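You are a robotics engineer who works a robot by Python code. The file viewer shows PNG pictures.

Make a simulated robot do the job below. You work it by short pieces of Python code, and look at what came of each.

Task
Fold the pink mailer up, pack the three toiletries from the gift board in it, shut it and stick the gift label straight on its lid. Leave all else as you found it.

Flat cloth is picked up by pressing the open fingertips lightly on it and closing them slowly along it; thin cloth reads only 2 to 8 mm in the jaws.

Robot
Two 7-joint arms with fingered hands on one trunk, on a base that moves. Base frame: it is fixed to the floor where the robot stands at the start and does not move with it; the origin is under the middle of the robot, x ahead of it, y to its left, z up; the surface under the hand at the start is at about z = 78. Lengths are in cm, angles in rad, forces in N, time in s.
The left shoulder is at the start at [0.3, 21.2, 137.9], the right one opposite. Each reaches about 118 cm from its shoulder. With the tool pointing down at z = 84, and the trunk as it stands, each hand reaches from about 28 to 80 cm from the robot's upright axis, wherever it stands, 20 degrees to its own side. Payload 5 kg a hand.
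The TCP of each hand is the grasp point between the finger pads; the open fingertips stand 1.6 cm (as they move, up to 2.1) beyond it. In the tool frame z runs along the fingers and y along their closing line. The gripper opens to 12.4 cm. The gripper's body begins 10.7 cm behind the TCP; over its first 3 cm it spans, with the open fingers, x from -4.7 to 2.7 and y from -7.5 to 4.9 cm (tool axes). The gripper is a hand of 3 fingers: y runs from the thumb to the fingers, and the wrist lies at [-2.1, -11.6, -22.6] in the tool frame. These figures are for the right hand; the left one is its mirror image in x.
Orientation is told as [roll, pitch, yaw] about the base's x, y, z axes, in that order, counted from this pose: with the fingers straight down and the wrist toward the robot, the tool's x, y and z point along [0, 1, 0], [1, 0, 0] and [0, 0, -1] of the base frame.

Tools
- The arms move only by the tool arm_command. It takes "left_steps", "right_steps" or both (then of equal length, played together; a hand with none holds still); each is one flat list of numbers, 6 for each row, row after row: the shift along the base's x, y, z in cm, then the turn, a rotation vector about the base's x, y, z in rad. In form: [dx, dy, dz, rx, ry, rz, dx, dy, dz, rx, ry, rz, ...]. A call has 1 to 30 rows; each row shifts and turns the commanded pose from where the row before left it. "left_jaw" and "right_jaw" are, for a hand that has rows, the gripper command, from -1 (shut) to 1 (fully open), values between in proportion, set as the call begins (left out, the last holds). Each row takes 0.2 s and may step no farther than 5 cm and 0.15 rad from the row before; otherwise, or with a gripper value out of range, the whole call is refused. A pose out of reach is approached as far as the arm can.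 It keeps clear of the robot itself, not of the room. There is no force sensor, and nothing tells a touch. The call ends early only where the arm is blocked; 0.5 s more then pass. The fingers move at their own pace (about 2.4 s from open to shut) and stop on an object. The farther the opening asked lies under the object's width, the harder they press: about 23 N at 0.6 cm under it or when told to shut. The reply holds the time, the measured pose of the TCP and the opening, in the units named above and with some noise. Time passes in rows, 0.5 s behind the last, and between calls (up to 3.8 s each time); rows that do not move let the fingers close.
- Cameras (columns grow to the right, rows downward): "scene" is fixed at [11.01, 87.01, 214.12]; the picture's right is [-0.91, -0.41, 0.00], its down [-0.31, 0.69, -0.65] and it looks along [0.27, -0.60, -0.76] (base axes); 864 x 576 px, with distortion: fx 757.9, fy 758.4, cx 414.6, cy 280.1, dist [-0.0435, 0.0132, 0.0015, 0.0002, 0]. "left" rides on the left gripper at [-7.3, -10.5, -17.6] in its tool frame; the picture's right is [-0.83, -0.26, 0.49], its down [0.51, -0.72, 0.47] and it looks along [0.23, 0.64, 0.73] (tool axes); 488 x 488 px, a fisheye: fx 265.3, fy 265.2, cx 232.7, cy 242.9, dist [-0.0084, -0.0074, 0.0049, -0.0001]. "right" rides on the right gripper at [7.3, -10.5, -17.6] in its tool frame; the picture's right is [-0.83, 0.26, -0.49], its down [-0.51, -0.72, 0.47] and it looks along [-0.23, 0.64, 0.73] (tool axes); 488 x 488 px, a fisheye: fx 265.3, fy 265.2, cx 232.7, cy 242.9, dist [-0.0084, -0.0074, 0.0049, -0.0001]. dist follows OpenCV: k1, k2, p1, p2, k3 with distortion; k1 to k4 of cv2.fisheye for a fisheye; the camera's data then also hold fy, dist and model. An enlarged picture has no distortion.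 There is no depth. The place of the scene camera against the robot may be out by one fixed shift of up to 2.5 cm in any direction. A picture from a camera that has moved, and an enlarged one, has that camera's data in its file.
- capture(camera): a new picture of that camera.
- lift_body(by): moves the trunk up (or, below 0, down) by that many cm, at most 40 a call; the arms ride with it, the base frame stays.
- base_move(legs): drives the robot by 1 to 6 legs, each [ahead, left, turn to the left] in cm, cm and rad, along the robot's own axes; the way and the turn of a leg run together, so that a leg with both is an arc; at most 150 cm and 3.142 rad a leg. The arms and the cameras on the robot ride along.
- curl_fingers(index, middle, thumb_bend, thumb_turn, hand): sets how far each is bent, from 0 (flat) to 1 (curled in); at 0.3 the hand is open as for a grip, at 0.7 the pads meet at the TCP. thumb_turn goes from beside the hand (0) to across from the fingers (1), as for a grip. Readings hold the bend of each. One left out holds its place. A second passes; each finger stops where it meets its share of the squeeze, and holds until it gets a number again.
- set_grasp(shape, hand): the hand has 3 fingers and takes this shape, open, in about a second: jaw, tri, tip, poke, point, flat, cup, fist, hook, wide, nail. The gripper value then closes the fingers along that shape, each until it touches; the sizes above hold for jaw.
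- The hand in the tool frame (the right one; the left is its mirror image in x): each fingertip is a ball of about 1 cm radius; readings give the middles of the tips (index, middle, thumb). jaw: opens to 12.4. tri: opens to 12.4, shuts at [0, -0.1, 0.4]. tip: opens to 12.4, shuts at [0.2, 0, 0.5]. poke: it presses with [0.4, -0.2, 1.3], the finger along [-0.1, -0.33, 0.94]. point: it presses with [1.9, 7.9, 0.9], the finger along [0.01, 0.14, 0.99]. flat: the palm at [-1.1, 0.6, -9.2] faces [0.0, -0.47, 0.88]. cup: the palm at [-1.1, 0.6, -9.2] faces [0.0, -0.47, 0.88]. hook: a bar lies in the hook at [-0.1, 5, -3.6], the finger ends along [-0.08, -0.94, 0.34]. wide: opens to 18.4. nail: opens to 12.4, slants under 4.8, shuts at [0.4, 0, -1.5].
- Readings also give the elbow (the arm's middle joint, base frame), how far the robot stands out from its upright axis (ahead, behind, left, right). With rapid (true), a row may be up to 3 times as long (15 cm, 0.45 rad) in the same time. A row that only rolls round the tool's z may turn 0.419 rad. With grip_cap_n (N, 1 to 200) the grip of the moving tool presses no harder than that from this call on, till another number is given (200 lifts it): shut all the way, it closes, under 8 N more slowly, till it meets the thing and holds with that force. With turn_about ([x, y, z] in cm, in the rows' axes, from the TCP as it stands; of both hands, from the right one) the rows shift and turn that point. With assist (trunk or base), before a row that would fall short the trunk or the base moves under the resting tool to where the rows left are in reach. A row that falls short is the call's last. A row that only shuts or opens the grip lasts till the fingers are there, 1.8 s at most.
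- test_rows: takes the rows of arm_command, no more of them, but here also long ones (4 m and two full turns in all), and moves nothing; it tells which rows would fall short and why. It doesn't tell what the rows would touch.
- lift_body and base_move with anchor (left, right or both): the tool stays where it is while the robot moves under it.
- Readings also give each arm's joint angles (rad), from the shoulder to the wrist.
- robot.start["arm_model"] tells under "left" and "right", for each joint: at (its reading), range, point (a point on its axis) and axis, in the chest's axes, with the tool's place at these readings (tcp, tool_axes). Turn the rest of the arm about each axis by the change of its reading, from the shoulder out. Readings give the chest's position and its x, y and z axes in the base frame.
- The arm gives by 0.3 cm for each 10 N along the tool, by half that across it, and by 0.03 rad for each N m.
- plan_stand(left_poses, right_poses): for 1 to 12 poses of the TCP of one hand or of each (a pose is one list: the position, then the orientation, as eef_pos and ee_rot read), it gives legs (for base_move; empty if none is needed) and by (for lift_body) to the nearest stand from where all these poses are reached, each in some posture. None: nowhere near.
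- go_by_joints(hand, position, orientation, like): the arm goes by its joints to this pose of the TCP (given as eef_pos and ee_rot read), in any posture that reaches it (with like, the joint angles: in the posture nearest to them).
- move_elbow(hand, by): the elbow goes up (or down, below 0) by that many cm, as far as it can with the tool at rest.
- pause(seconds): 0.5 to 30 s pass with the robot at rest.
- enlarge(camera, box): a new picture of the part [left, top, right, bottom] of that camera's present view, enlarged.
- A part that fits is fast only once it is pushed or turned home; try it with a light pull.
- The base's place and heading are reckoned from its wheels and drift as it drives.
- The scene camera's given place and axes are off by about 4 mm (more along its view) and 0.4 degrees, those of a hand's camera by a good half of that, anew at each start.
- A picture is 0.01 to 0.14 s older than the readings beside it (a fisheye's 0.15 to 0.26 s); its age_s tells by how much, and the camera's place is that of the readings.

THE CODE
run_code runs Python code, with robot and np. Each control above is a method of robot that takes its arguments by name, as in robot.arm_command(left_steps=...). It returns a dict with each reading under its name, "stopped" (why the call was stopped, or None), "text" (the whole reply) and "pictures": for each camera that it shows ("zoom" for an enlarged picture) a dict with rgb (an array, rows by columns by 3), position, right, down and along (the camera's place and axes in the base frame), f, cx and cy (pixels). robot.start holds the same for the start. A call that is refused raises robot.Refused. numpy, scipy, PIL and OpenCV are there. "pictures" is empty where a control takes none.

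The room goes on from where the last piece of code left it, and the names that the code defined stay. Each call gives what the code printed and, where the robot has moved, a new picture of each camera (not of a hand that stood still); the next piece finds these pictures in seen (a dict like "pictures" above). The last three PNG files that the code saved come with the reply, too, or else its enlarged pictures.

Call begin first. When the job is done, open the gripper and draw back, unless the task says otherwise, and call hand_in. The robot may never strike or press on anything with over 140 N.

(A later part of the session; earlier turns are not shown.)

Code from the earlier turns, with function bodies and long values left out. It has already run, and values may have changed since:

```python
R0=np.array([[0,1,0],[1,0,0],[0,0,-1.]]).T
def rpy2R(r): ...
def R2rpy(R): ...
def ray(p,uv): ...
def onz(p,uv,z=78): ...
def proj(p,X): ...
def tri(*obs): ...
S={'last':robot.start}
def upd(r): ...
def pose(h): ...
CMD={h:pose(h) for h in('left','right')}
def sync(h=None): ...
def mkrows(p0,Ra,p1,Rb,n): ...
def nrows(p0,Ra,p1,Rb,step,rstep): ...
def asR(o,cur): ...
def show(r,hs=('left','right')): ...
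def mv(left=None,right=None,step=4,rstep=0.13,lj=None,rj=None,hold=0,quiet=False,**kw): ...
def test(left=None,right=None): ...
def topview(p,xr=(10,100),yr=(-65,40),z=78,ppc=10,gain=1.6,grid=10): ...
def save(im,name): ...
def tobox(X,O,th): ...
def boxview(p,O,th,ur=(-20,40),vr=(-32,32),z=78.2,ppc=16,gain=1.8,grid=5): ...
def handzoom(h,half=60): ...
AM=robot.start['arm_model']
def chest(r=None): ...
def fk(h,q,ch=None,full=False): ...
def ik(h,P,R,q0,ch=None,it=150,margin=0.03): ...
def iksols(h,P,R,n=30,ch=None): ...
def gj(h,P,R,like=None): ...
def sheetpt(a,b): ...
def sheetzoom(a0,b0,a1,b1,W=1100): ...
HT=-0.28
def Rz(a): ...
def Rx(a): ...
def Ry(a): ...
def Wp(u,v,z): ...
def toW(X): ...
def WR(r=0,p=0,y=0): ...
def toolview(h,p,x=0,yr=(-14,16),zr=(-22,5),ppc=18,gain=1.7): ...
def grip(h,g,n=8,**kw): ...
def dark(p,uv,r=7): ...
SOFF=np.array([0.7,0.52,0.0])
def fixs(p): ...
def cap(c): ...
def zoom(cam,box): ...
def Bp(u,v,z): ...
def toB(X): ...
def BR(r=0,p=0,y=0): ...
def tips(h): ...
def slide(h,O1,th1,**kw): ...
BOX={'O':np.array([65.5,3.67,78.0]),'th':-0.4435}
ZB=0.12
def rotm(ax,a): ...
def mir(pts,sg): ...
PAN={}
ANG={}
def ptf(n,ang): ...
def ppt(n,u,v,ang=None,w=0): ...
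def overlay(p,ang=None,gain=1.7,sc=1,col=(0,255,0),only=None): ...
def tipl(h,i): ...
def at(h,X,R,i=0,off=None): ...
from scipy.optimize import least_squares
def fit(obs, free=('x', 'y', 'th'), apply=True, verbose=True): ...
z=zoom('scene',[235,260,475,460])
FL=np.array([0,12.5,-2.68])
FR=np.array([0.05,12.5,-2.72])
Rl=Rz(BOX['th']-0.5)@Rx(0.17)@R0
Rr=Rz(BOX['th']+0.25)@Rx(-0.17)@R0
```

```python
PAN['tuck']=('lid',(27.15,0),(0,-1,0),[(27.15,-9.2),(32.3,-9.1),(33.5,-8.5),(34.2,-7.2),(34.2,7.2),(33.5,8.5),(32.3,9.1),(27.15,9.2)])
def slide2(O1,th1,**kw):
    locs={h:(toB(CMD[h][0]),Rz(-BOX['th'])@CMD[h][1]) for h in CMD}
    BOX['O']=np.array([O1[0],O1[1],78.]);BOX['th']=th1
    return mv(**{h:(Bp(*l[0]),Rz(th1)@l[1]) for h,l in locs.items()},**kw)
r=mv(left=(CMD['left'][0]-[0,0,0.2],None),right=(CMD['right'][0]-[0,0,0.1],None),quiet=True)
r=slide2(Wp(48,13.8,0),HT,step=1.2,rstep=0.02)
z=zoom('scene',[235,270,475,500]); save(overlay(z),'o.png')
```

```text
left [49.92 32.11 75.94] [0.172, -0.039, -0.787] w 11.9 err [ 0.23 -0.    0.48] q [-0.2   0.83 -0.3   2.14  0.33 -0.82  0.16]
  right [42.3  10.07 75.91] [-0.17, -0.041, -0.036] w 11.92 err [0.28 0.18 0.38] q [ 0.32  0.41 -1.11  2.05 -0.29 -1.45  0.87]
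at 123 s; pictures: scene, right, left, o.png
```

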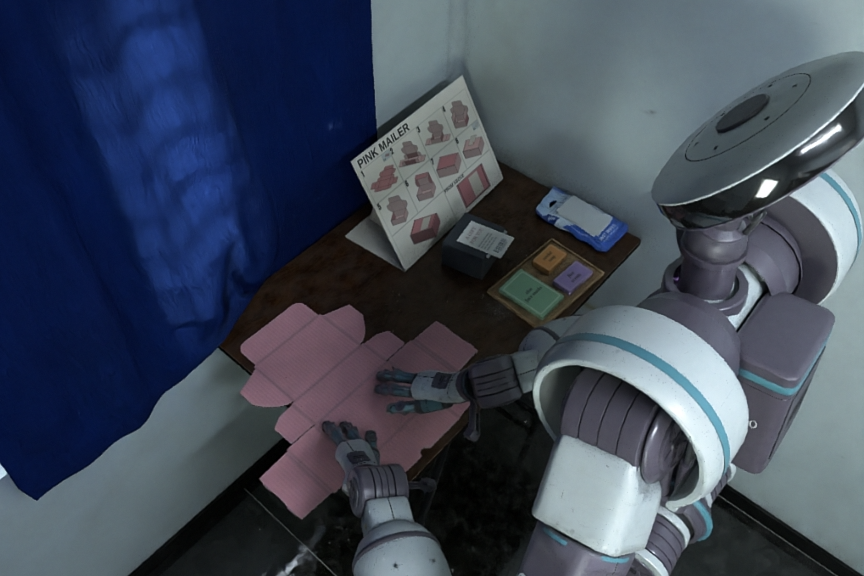

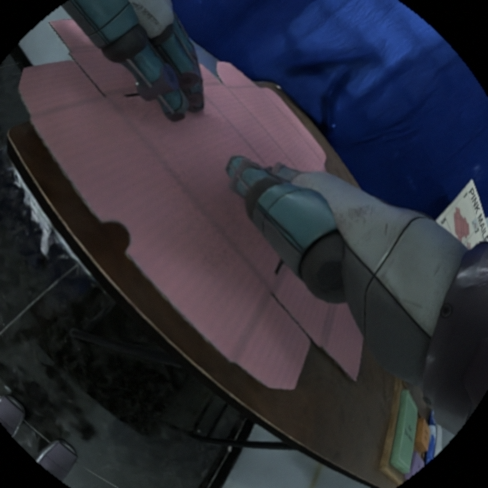

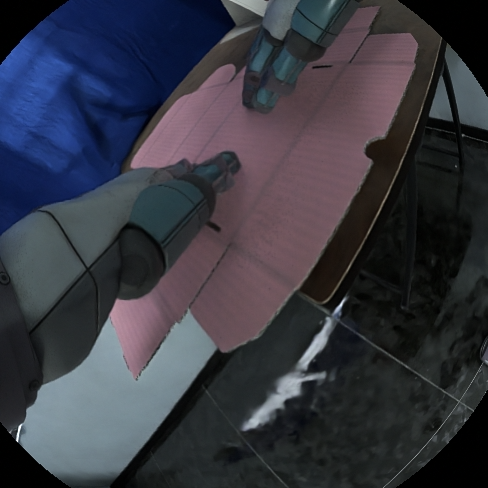

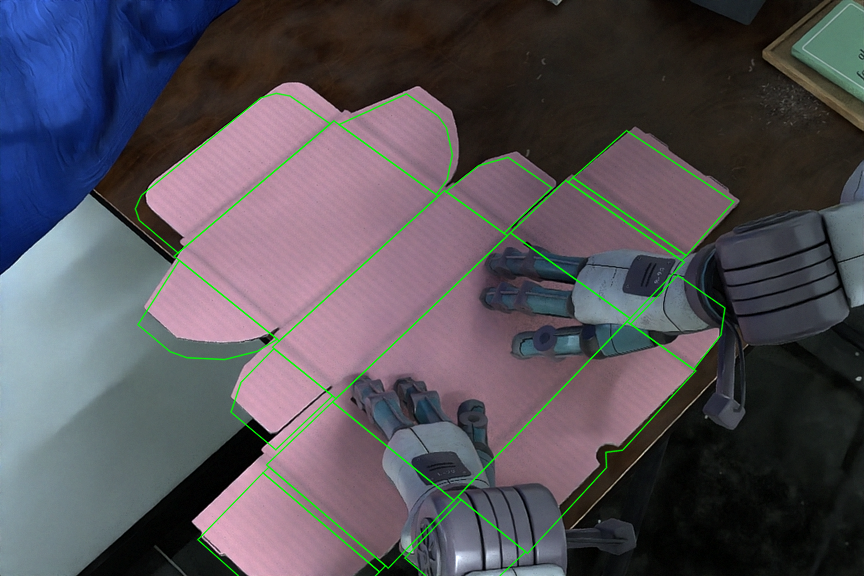

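```python
r=mv(left=(CMD['left'][0]+[0,0,2],None),right=(CMD['right'][0]+[0,0,2],None),step=1,quiet=True)
r=mv(left=(CMD['left'][0]+[0,0,7],None),right=(CMD['right'][0]+[0,0,7],None))
r=upd(robot.base_move(legs=[[-10,8,0]])); sync(); print(r['robot x, y, heading'],toW(list(r['robot x, y, heading'][:2])+[0]))
r=mv(left=(Wp(42,40,92),WR(0,0,0)),right=(Wp(42,-8,92),WR(0,0,0)))
r=upd(robot.pause(seconds=0.6))
pl=cap('left');pr=cap('right')
z=zoom('scene',[225,290,495,520]); save(overlay(z),'o.png');save(np.hstack([overlay(pl,sc=1.6),overlay(pr,sc=1.6)]),'o2.png')
```

```text
left [49.84 32.2  84.2 ] [0.171, 0.0, -0.781] w 11.9 err [ 0.15  0.09 -0.26] q [-0.17  0.91 -0.24  2.3   0.42 -1.    0.21]
  right [42.09 10.1  84.54] [-0.172, 0.0, -0.026] w 11.92 err [0.07 0.21 0.01] q [ 0.38  0.38 -1.08  2.2  -0.19 -1.66  0.78]
[-5.69, 27.18, -0.285] [-10.62   7.64   0.  ]
  left [53.55 43.91 92.  ] [-0.002, -0.001, -0.282] w 11.9 err [-0.27  0.17  0.  ] q [ 0.09  0.76 -0.12  2.21  0.48 -1.33  0.52]
  right [40.46 -2.24 92.07] [0.0, -0.001, -0.28] w 11.92 err [-0.09  0.16  0.07] q [ 0.38  0.68 -0.6   2.25  0.26 -1.51  0.83]
at 131 s; pictures: scene, right, left, o.png, o2.png
```

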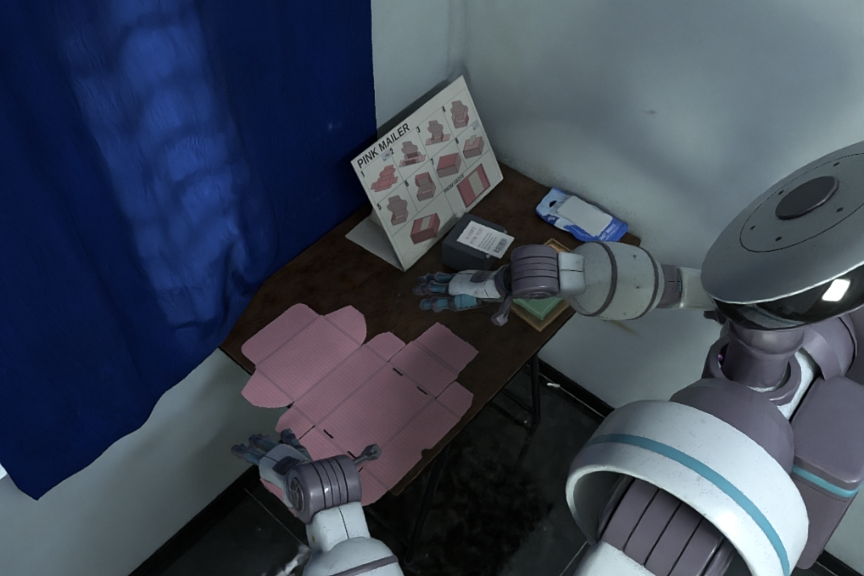

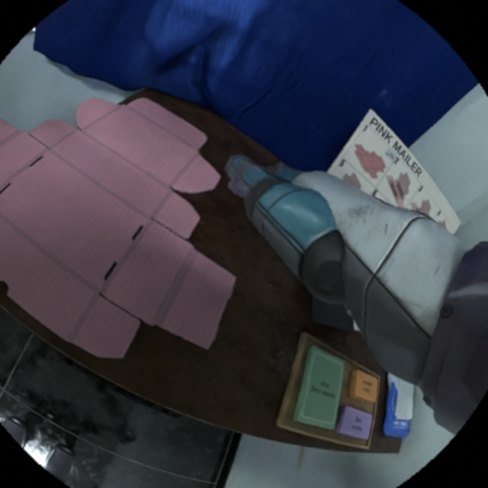

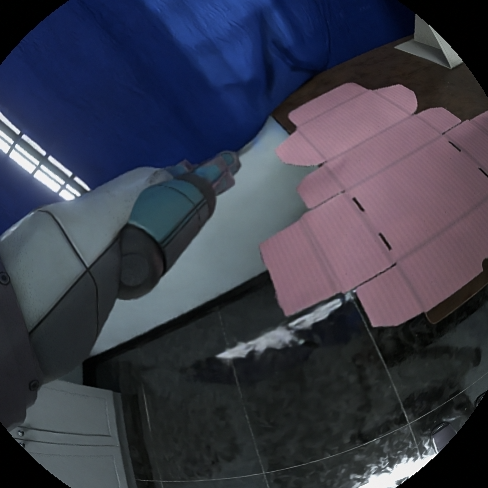

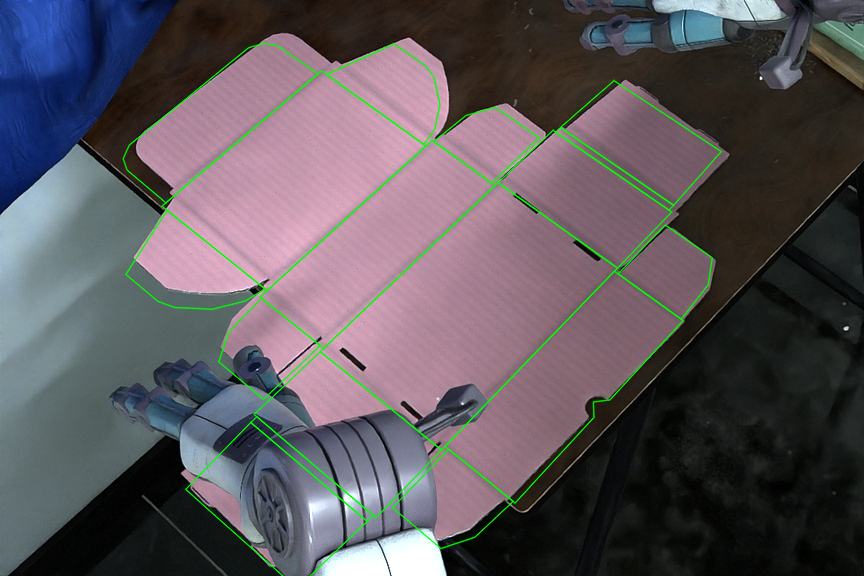

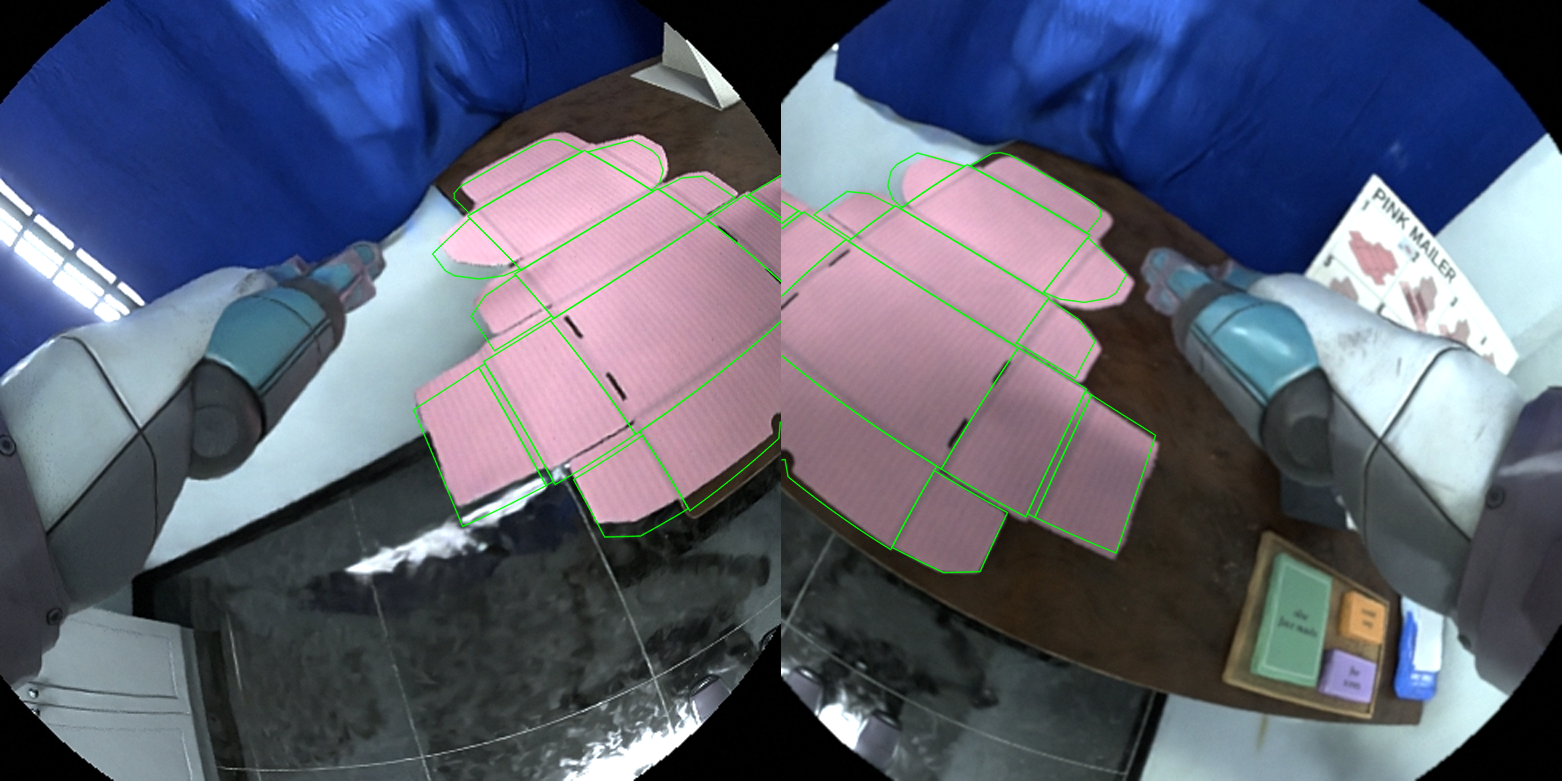

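```python
SLT={'LB':(3.6,10.22),'LF':(-3.55,10.22),'RB':(3.6,-10.25),'RF':(-3.55,-10.25)}
def slotobs(p,names,r=9,guess=None):
    out=[]
    for n in names:
        uv=proj(p,ppt('base',*SLT[n]))[0] if guess is None else guess[n]
        uv=dark(p,uv,r);uv=dark(p,uv,r)
        out.append((p,'base',*SLT[n],uv))
    return out
fit(slotobs(z,['LB','RB','RF'],16,{'LB':(353,359),'RB':(526,203),'RF':(587,250)})+[(z,'dR',24.3,-16.2,(409,38)),(z,'dL',24.3,16.2,(135,257)),(z,'iR',6.1,-26,(626,80))])
Os=BOX['O'].copy()
fit(slotobs(pl,['LB','LF','RB'],10,{'LB':(358,204),'LF':(385,240),'RB':(455,146)})+slotobs(pr,['RB','RF','LB'],10,{'RB':(137,232),'RF':(110,270),'LB':(37,161)}))
print(BOX['O']-Os)
s=cap('scene')
def ori(d,dors,h='left',fa=0.575):
    # orientation so that the flat-finger axis points along d and the back of the hand along dors (both base frame)
    d=np.array(d,float);d/=np.linalg.norm(d); n=np.array(dors,float);n-=d*(n@d);n/=np.linalg.norm(n)
    a=np.array([0,np.cos(fa),np.sin(fa)]);b=np.array([0,np.sin(fa),-np.cos(fa)])
    return np.stack([d,n,np.cross(d,n)],1)@np.stack([a,b,np.cross(a,b)],1).T
def Bv(u,v,z): return Rz(BOX['th'])@np.array([u,v,z],float)
def chk(h,PR,q0=None):
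    q,e=ik(h,PR[0],PR[1],S['last'][h+'_joint angles'] if q0 is None else q0)
    pts=fk(h,q,None,True)[2]; rng=np.array(AM[h]['range'])
    print(h,'e',round(e,3),'q',q,'mg',np.min(np.minimum(q-rng[:,0],rng[:,1]-q)).round(2),'elbow',toB(pts[3]),'wrist',toB(pts[5])); return q
IL=np.array([-1.5,11.91,-2.95])
for d in [(1,0,0),(1,-1,0),(0,-1,0),(1,0,-0.4),(1,-1,-0.5)]:
    chk('left',at('left',Bp(-10,15,-1.5),ori(Bv(*d),[0,0,1]),off=IL))
    chk('left',at('left',Bp(21,15,-1.5),ori(Bv(*d),[0,0,1]),off=IL))
```

```text
{'x': 52.37, 'y': 16.39, 'th': -0.321} res [0.04 0.06 0.15 0.11 0.2  0.06] W [48.16 13.32 78.  ] -0.041
{'x': 52.718, 'y': 16.287, 'th': -0.33} res [0.1  0.11 0.15 0.17 0.06 0.16] W [48.53 13.32 78.  ] -0.05
[ 0.35 -0.1   0.  ]
left e 0.0 q [-0.44  0.18 -0.04  1.87 -0.46 -0.08  0.6 ] mg 0.58 elbow [-81.7   20.06  18.05] wrist [-40.37  18.64   2.17]
left e 0.0 q [ 0.21  0.21 -0.21  1.36 -0.28 -0.21  0.53] mg 0.61 elbow [-52.13  22.42  13.11] wrist [-9.37 18.64  2.17]
left e 0.001 q [ 0.35  1.09 -1.19  1.58  0.52  0.47  0.25] mg 0.93 elbow [-54.08  53.99  35.43] wrist [-28.9   39.06   2.17]
left e 0.0 q [ 1.16  0.6  -2.12  0.78  0.89  0.77  0.57] mg 0.45 elbow [-25.83  38.86  36.56] wrist [ 2.1  39.04  2.17]
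left e 0.0 q [ 0.44  0.64 -0.5   0.99  2.02 -1.47 -2.  ] mg 0.53 elbow [-45.16  40.69  23.05] wrist [-6.37 45.36  2.18]
left e 0.49 q [ 1.1   0.29 -0.57  0.06  1.82 -1.65 -2.2 ] mg 0.03 elbow [-19.62  26.37  35.62] wrist [14.2  40.87 10.95]
left e 0.0 q [-0.38  0.49 -0.23  2.11 -0.14 -0.72  0.59] mg 0.4 elbow [-77.77  33.76  20.8 ] wrist [-36.83  18.64  13.19]
left e 0.001 q [ 0.33  0.42 -0.43  1.55  0.11 -0.78  0.49] mg 0.82 elbow [-48.02  31.65  16.85] wrist [-5.84 18.63 13.2 ]
left e 0.0 q [ 0.25  1.18 -0.95  1.82  1.69 -0.14 -0.91] mg 0.69 elbow [-56.43  56.05  38.92] wrist [-26.81  36.94  12.09]
left e 0.0 q [ 0.66  0.62 -0.68  1.08  1.63 -0.71 -1.12] mg 1.02 elbow [-37.69  39.96  26.21] wrist [ 4.19 36.95 12.09]
at 131 s; pictures: none, as the robot has not moved
```

```python
SOFF=SOFF+np.array([0.3,-0.1,0]); BOX['th']=-0.324
def curl(h,i=None,m=None,tb=None,tt=None,n=1):
    a={k:v for k,v in dict(index=i,middle=m,thumb_bend=tb,thumb_turn=tt).items() if v is not None}
    for _ in range(n): r=upd(robot.curl_fingers(hand=h,**a))
    print(' ',h,r[h+'_bend'],r[h+'_fingertips']); return r
r=curl('left',0,1,1,1,n=2)
IL=tipl('left',0)
def flatR(yaw,h='right',pitch=0): return Rz(BOX['th']+yaw)@Ry(pitch)@Rx(-0.17 if h=='right' else 0.17)@R0
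Rr=flatR(0.6)
r=mv(right=[at('right',Bp(0,3,6),Rr,off=FR),at('right',Bp(0,3,2.2),Rr,off=FR)])
r=mv(right=at('right',Bp(0,3,0.4),Rr,off=FR),step=0.8)
Rl=ori(Bv(1,-1,-0.15),[0,0,1])
r=mv(left=[at('left',Bp(-19,24,10),Rl,off=IL),at('left',Bp(-17,22,-2),Rl,off=IL)])
r=mv(left=at('left',Bp(-10.8,14.8,-2),Rl,off=IL),step=2)
print(toB(tips('left')[0]))
def zb(u,v,z_=0,half=50):
    a,b=proj(s,Bp(u,v,z_))[0]; b=min(b,575-half)
    return zoom('scene',[a-1.5*half,b-half,a+1.5*half,b+half])
z=zb(-8,10); save(overlay(z),'o.png')
```

```text
left [0.0, 0.52, 1.0, 0.28] [[-1.54, 11.84, -3.03], [1.52, 3.32, 0.96], [-4.51, 4.74, -5.21]]
  right [41.77 15.32 77.53] [-0.173, -0.001, 0.273] w 11.92 err [-0.02  0.09  0.  ] q [ 0.44  0.49 -1.    2.    0.06 -1.24  0.51]
  right [41.73 15.51 75.99] [-0.168, -0.021, 0.268] w 0.0 err [-0.06  0.28  0.26] q [ 0.43  0.5  -1.02  1.98  0.03 -1.18  0.54]
  left [40.77 51.5  67.78] [0.004, -0.468, -1.111] w 6.19 err [-0.12  0.03 -0.16] q [-0.03  1.19 -0.79  1.66  0.22  0.44  0.47]
  left [44.55 42.58 67.91] [0.001, -0.466, -1.112] w 6.19 err [ 0.07 -0.09 -0.03] q [ 0.16  1.09 -0.91  1.68  0.14  0.28  0.56]
[-10.71  14.7   -2.06]
at 141 s; pictures: scene, right, left, o.png
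```

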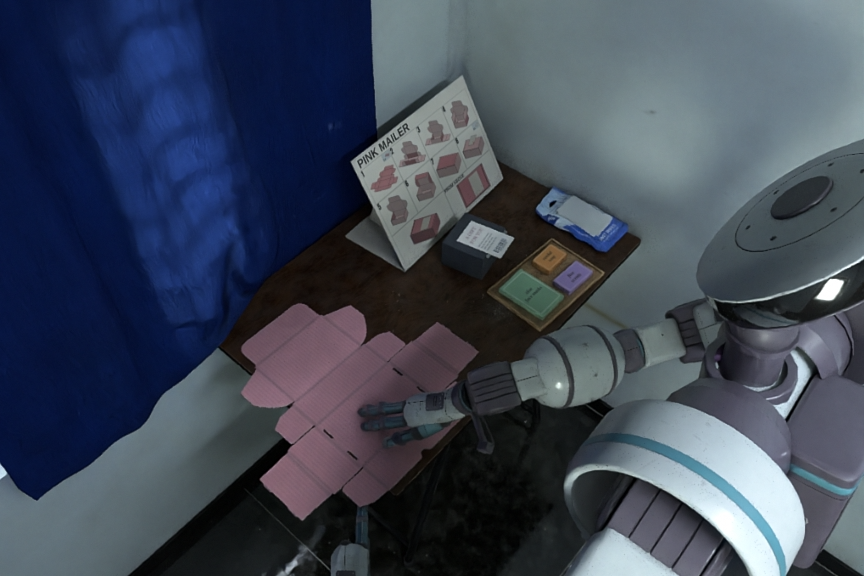

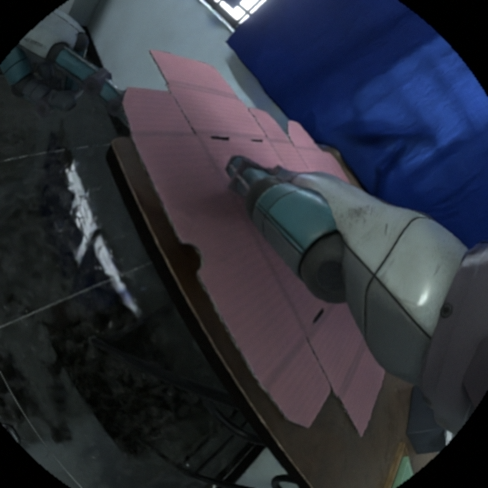

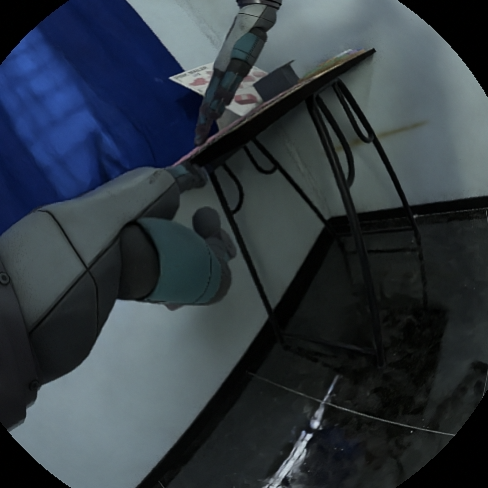

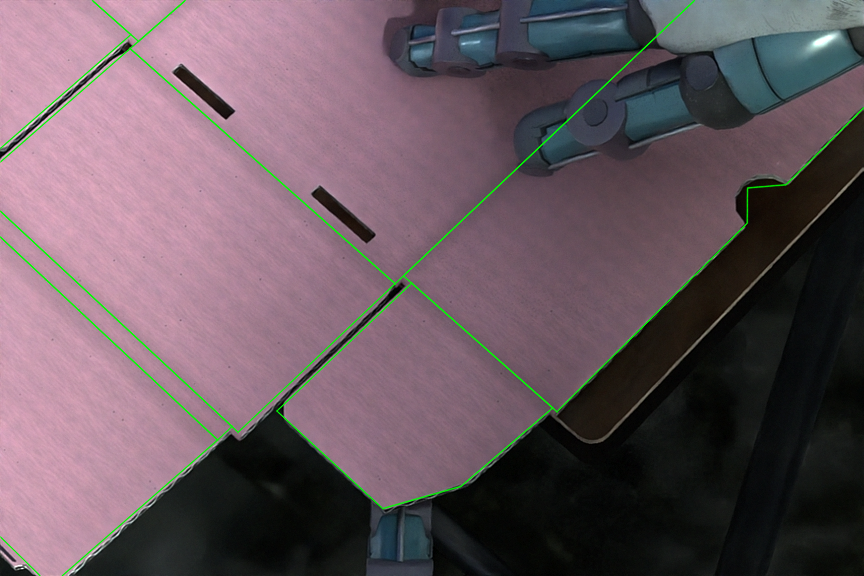

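```python
r=mv(left=at('left',Bp(-17,22,-2),Rl,off=IL))
curl('left',0,0.1,0.2,1,n=2); curl('left',0,1,n=2); curl('left',tb=1,n=2)
IL=tipl('left',0)
r=mv(left=at('left',Bp(-10.8,14.8,-2),Rl,off=IL),step=2)
def earpath(a,u0=-10.6,rad=4.2,off=1.2,v0=10.45):
    a=np.radians(a); return Bp(u0,v0+rad*np.cos(a)+off*np.sin(a),ZB+rad*np.sin(a)-off*np.cos(a))
def eR(a): return ori(Bv(1,-1,-0.15-0.85*a/150),[0,0,1])
r=mv(left=[at('left',earpath(a),eR(a),off=IL) for a in (0,15,30,45,60,75,90)],step=1.2)
z=zb(-8,10); save(overlay(z,{'eFL':90}),'o.png')
```

```text
left [40.74 51.51 67.78] [0.004, -0.469, -1.112] w 6.19 err [-0.15  0.04 -0.16] q [-0.04  1.19 -0.78  1.66  0.22  0.44  0.47]
  left [0.0, 0.72, 0.13, 0.97] [[-1.54, 11.84, -3.03], [1.38, 1.93, -1.53], [-0.16, -8.17, -0.14]]
  left [0.0, 0.99, 0.26, 0.97] [[-1.54, 11.84, -3.03], [1.4, -1.06, -6.77], [-0.16, -8.25, -0.07]]
  left [0.0, 1.0, 1.0, 0.95] [[-1.54, 11.84, -3.03], [1.49, -0.84, -7.04], [-1.16, 3.93, -2.96]]
  left [44.22 42.53 68.08] [0.005, -0.465, -1.112] w 6.18 err [-0.26 -0.14  0.14] q [ 0.16  1.09 -0.9   1.68  0.14  0.28  0.56]
  left [42.54 41.71 77.55] [0.0, -0.14, -1.107] w 6.81 err [-0.18  0.19 -0.14] q [ 0.93  1.31 -1.67  2.05  0.35 -0.2   0.64]
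at 154 s; pictures: scene, right, left, o.png
```

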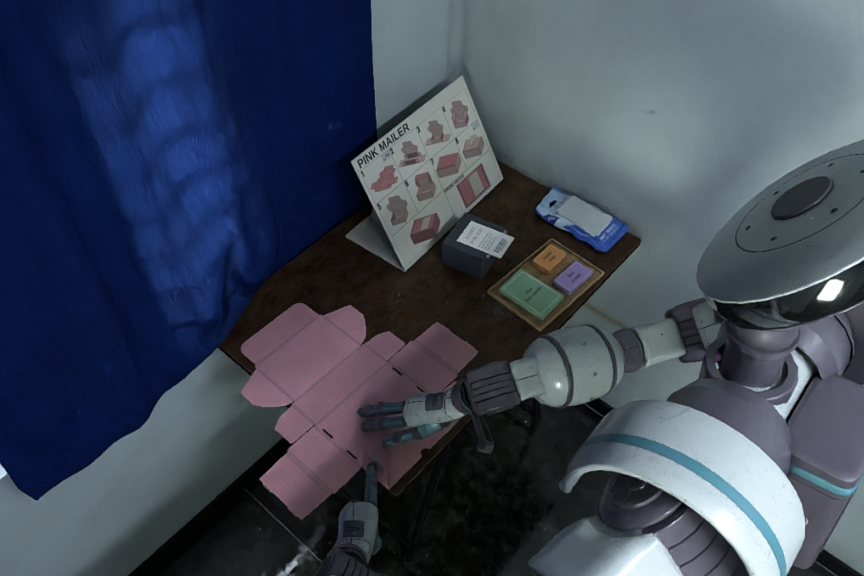

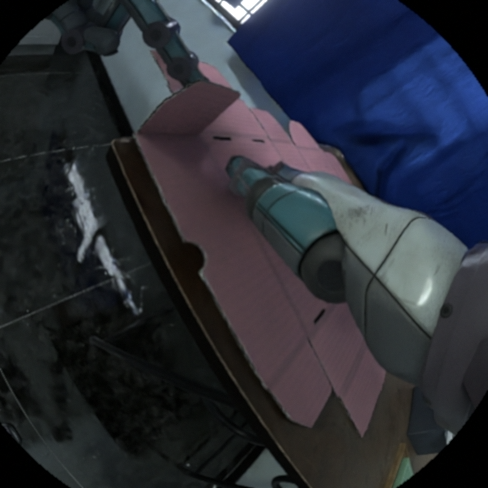

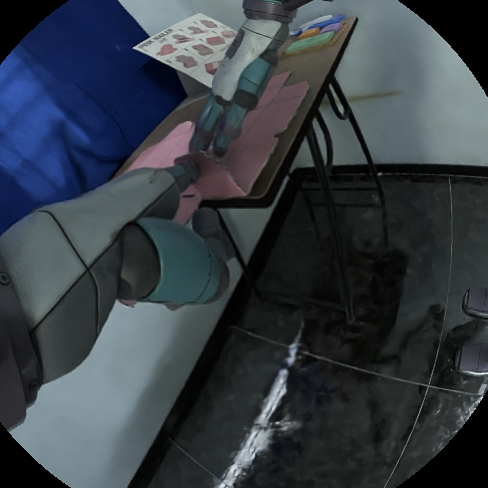

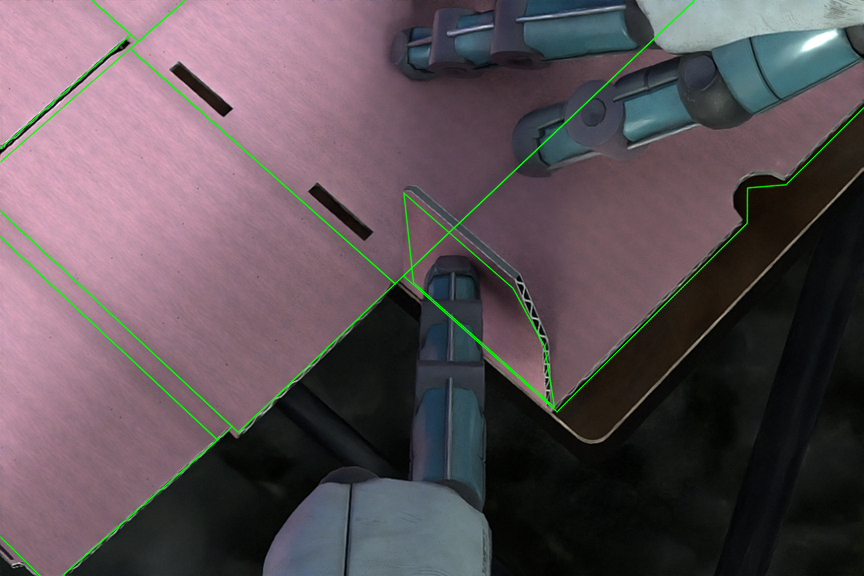

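```python
r=mv(left=at('left',Bp(-15,21,5),eR(90),off=IL),step=1.5)
z=zb(-8,10); save(overlay(z,{'eFL':60}),'o.png')
```

```text
left [41.48 51.84 78.32] [0.002, -0.139, -1.11] w 6.15 err [-0.05  0.06 -0.05] q [ 1.22  1.46 -2.03  2.01  0.48  0.01  0.49]
at 158 s; pictures: scene, left, o.png
```

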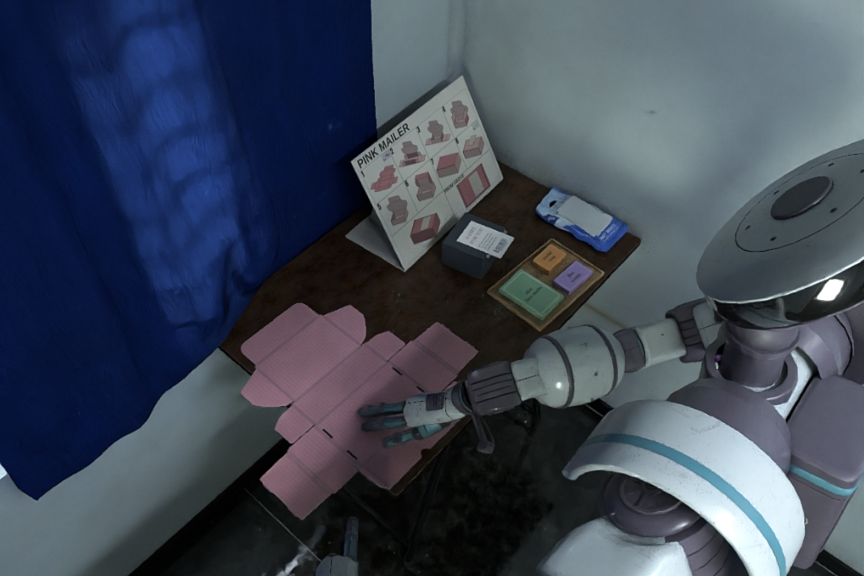

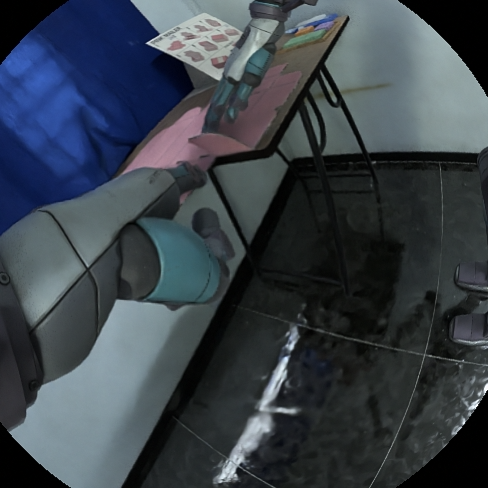

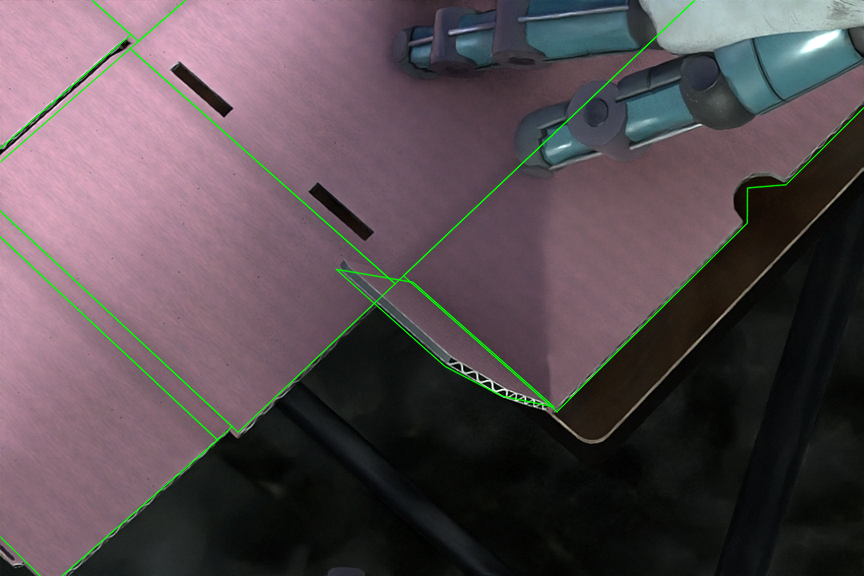

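```python
r=mv(left=[at('left',earpath(a),eR(a),off=IL) for a in (55,75,90,105,115,123)],step=1.5,hold=2)
z1=zb(-8,10)
r=mv(left=[at('left',earpath(a),eR(a),off=IL) for a in (105,85,60)],step=1.5)
z2=zb(-8,10)
r=upd(robot.pause(seconds=10))
z3=zb(-8,10)
def crop(im,b): return im[b[1]:b[3],b[0]:b[2]]
b=(280,100,680,460)
save(np.hstack([crop(overlay(z1,{'eFL':125}),b),crop(overlay(z2,{'eFL':90}),b),crop(overlay(z3,{'eFL':90}),b)]),'o.png')
```

```text
left [41.56 39.62 78.91] [0.003, -0.039, -1.11] w 6.18 err [-0.19  0.08  0.06] q [ 0.83  1.27 -1.49  2.11  0.62 -0.41  0.39]
  left [43.39 42.93 75.43] [-0.002, -0.244, -1.109] w 6.15 err [-0.19  0.05  0.05] q [ 0.57  1.29 -1.32  1.95  0.42 -0.04  0.48]
at 173 s; pictures: scene, right, left, o.png
```

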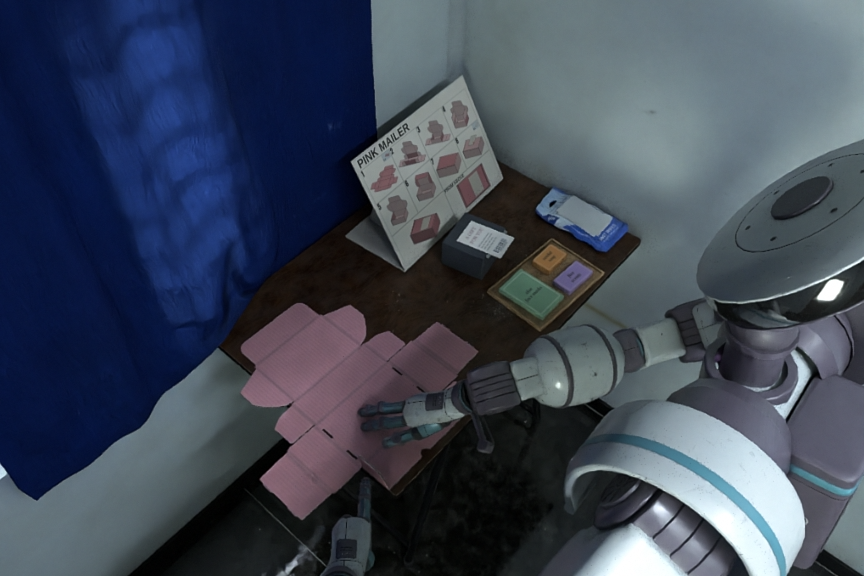

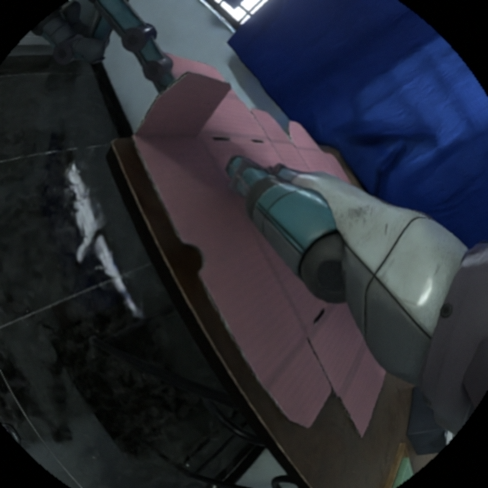

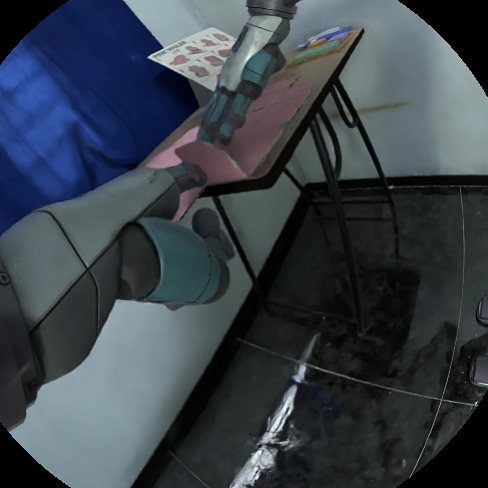

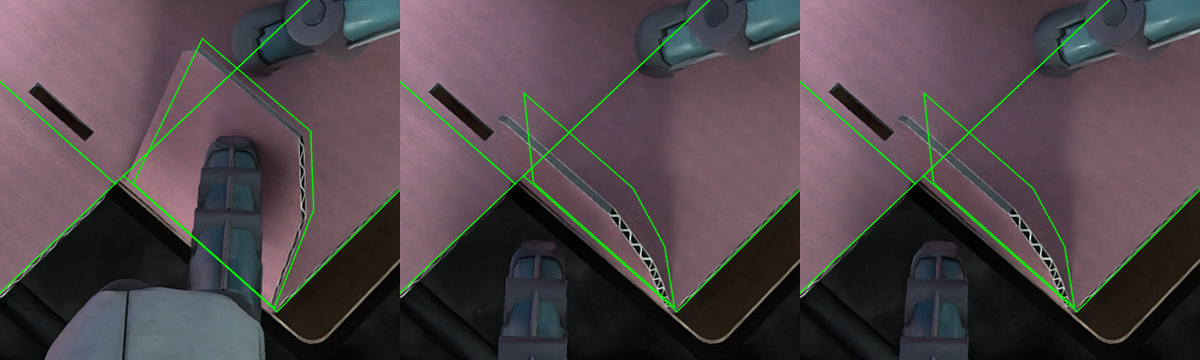

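```python
Ru=ori(Bv(1,-0.35,-0.9),[0,0,1])
def earin(a,u0=-10.2,rad=4.6,off=1.2):
    return earpath(a,u0,rad,-off)
r=mv(left=[at('left',Bp(-11,15,10),Ru,off=IL),at('left',Bp(-10.2,8.8,10),Ru,off=IL),at('left',earin(95),Ru,off=IL)],step=2.5)
r=mv(left=[at('left',earin(a),Ru,off=IL) for a in (80,60,40,20,0)],step=1.5,hold=1)
z1=zb(-8,10)
r=mv(left=[at('left',earin(a),Ru,off=IL) for a in (20,40,60,80)],step=1.5)
z2=zb(-8,10); pr=cap('right')
b=(200,100,680,560)
save(np.hstack([crop(overlay(z1,{'eFL':0}),b),crop(overlay(z2,{'eFL':30}),b),overlay(pr,{'eFL':30})[:460]]),'o.png')
```

```text
left [37.2  36.81 81.12] [-0.001, 0.127, -0.66] w 6.15 err [-0.03  0.22  0.  ] q [ 0.45  1.13 -1.07  2.28  0.37 -1.01  0.87]
  left [39.03 42.7  77.85] [-0.002, 0.125, -0.66] w 6.14 err [-0.18  0.24  0.01] q [ 0.4   1.22 -1.06  2.2   0.39 -0.82  0.84]
  left [37.35 37.79 81.39] [-0.002, 0.127, -0.66] w 6.13 err [-0.27  0.05  0.01] q [ 0.43  1.16 -1.04  2.29  0.39 -0.99  0.86]
at 180 s; pictures: scene, right, left, o.png
```

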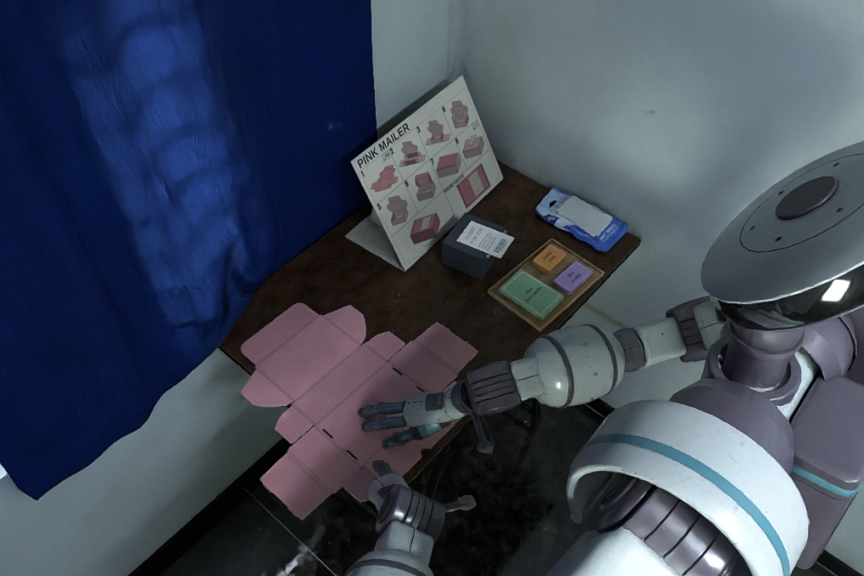

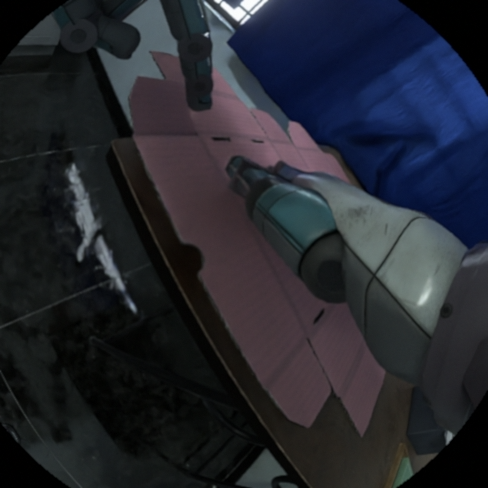

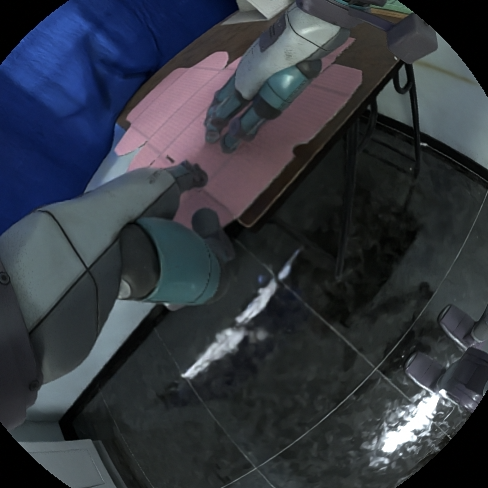

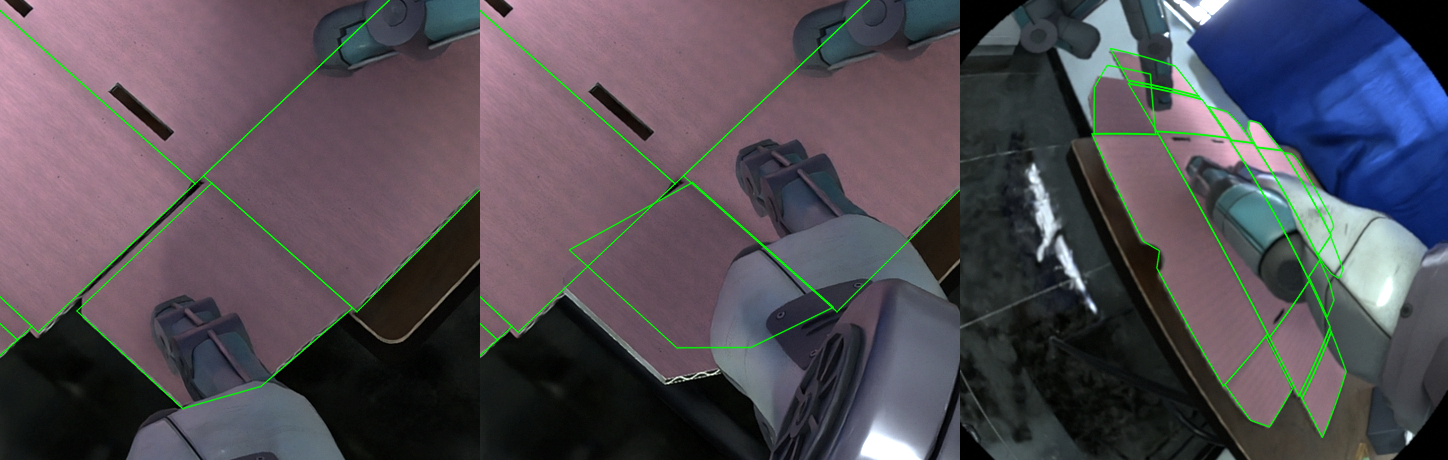

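```python
ANG['eFL']=12
r=mv(right=(CMD['right'][0]+[0,0,2.5],None),step=1.5,quiet=True)
Rr=flatR(0.35); Rl=ori(Bv(1,-0.55,-1.3),[0,0,1])
r=mv(right=at('right',Bp(1,-6,2.5),Rr,off=FR),left=at('left',Bp(1,6,6),Rl,off=IL))
r=mv(right=at('right',Bp(1,-6,0.2),Rr,off=FR),left=at('left',Bp(1,6,0.35),Rl,off=IL),step=1)
print(tips('left')[:,2],tips('right')[:,2])
r=slide2(Wp(42.3,16.8,0),HT-0.01,step=1.0,rstep=0.02)
z=zoom('scene',[235,310,505,540]); save(overlay(z),'o.png')
```

```text
left [48.31 31.69 84.38] [-0.004, 0.272, -0.828] w 6.13 err [-0.13  0.    0.08] q [ 0.76  0.95 -1.07  2.04  0.82 -1.17  0.46]
  right [39.21  9.51 77.78] [-0.17, 0.0, 0.026] w 11.9 err [-0.06  0.06 -0.05] q [ 0.36  0.55 -0.92  2.06 -0.03 -1.33  0.69]
  left [48.2  31.73 78.84] [-0.006, 0.246, -0.83] w 6.21 err [-0.24  0.04  0.19] q [ 0.7   0.93 -1.11  1.96  0.74 -1.06  0.45]
  right [39.14  9.59 75.98] [-0.17, -0.022, 0.027] w 0.01 err [-0.13  0.14  0.45] q [ 0.33  0.54 -0.93  2.03 -0.08 -1.27  0.7 ]
[78.92 85.86 82.01] [79.13 79.09 80.99]
  left [43.01 36.56 78.93] [0.002, 0.246, -0.788] w 6.23 err [ 0.12 -0.04  0.28] q [ 0.6   1.05 -1.1   2.1   0.66 -1.02  0.56]
  right [34.62 14.35 75.88] [-0.17, -0.035, 0.054] w 11.91 err [0.13 0.29 0.35] q [ 0.26  0.52 -0.99  2.1  -0.18 -1.31  0.73]
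at 187 s; pictures: scene, right, left, o.png
```

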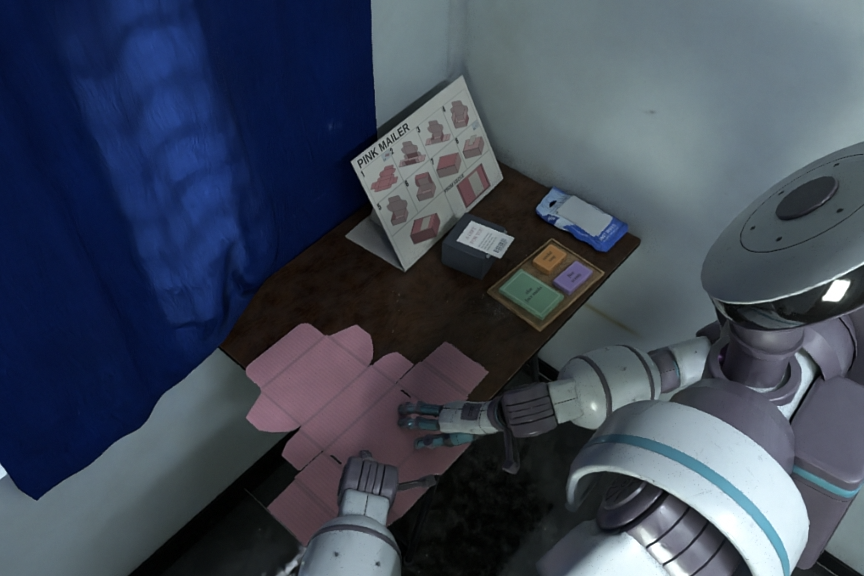

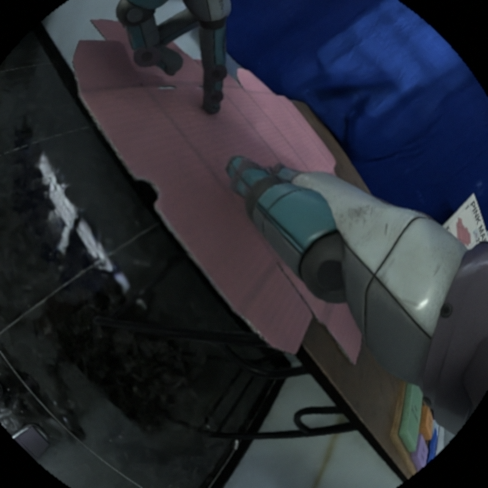

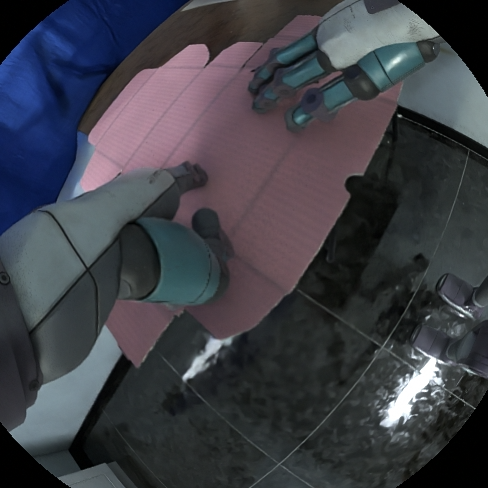

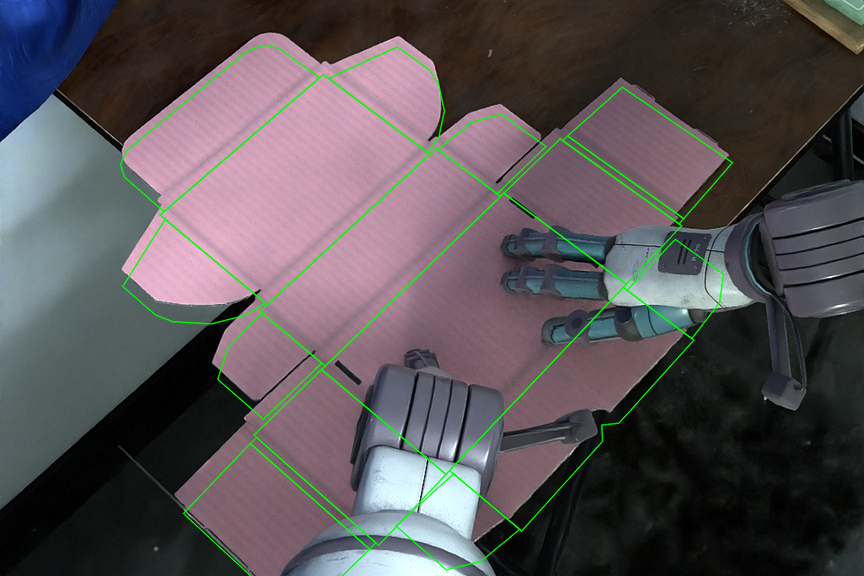

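```python
fit(slotobs(z,['LB','RB'],16,{'LB':(348,372),'RB':(522,208)})+[(z,'dR',24.3,-16.2,(400,37)),(z,'dL',24.3,16.2,(122,269)),(z,'iR',6.1,-26,(621,78)),(z,'iL',6.1,26,(175,495))])
r=mv(right=(CMD['right'][0]+[0,0,2.5],None),step=1.5,quiet=True)
Rr=flatR(0.35)
r=mv(right=at('right',Bp(-3.8,-1,2.5),Rr,off=FR))
r=mv(right=at('right',Bp(-3.8,-1,0.2),Rr,off=FR),step=1)
r=mv(left=(CMD['left'][0]+[0,0,6],None),step=2)
def backpath(a,v=8.8,rad=5.8,off=1.25):
    a=np.radians(a); return Bp(6.7+rad*np.cos(a)+off*np.sin(a),v,ZB+rad*np.sin(a)-off*np.cos(a))
def bR(a):
    # finger along -v, tip leaning a little toward the wall's back face
    a_=np.radians(a); n=np.array([np.sin(a_),0,-np.cos(a_)])
    d=np.array([0,-1.,0])-0.12*n
    return ori(Bv(*d),[0,0,1])
cp,cR=chest()
q=None
for a in (0,30,60,90,120,137):
    q=chk('left',at('left',backpath(a),bR(a),off=IL),q)
```

```text
{'x': 48.549, 'y': 20.572, 'th': -0.309} res [0.08 0.09 0.17 0.11 0.13 0.07] W [43.34 16.28 78.  ] -0.029
  right [32.15 19.9  77.98] [-0.173, -0.004, 0.039] w 0.01 err [-0.01  0.14  0.15] q [ 0.26  0.43 -1.05  2.14 -0.25 -1.46  0.74]
  right [32.04 19.99 75.73] [-0.168, -0.03, 0.035] w 0.01 err [-0.12  0.23  0.2 ] q [ 0.23  0.44 -1.06  2.1  -0.3  -1.39  0.77]
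  left [42.72 36.68 84.52] [0.003, 0.271, -0.794] w 5.88 err [-0.17  0.08 -0.13] q [ 0.65  1.09 -1.06  2.19  0.76 -1.13  0.55]
left e 0.134 q [ 0.84  0.47 -0.88  0.52  2.33 -1.48 -2.13] mg 0.49 elbow [-23.98  31.36  27.49] wrist [12.27 37.57  2.79]
left e 0.103 q [ 0.88  0.48 -0.92  0.52  2.31 -1.53 -2.11] mg 0.47 elbow [-22.6   31.57  28.95] wrist [14.53 37.7   5.57]
left e 0.015 q [ 1.04  0.32 -0.96  0.1   2.23 -1.73 -2.26] mg 0.06 elbow [-16.    24.36  32.56] wrist [17.07 38.54  6.72]
left e 0.077 q [ 1.06  0.31 -1.    0.06  2.21 -1.78 -2.27] mg 0.03 elbow [-15.41  24.09  33.27] wrist [17.52 39.18  7.75]
left e 0.172 q [ 1.05  0.32 -1.04  0.06  2.22 -1.79 -2.27] mg 0.03 elbow [-15.83  24.51  32.87] wrist [16.72 40.07  7.16]
left e 0.215 q [ 1.04  0.33 -1.08  0.06  2.26 -1.78 -2.28] mg 0.03 elbow [-16.38  24.77  32.24] wrist [15.7  40.62  6.12]
at 191 s; pictures: scene, right, left
```

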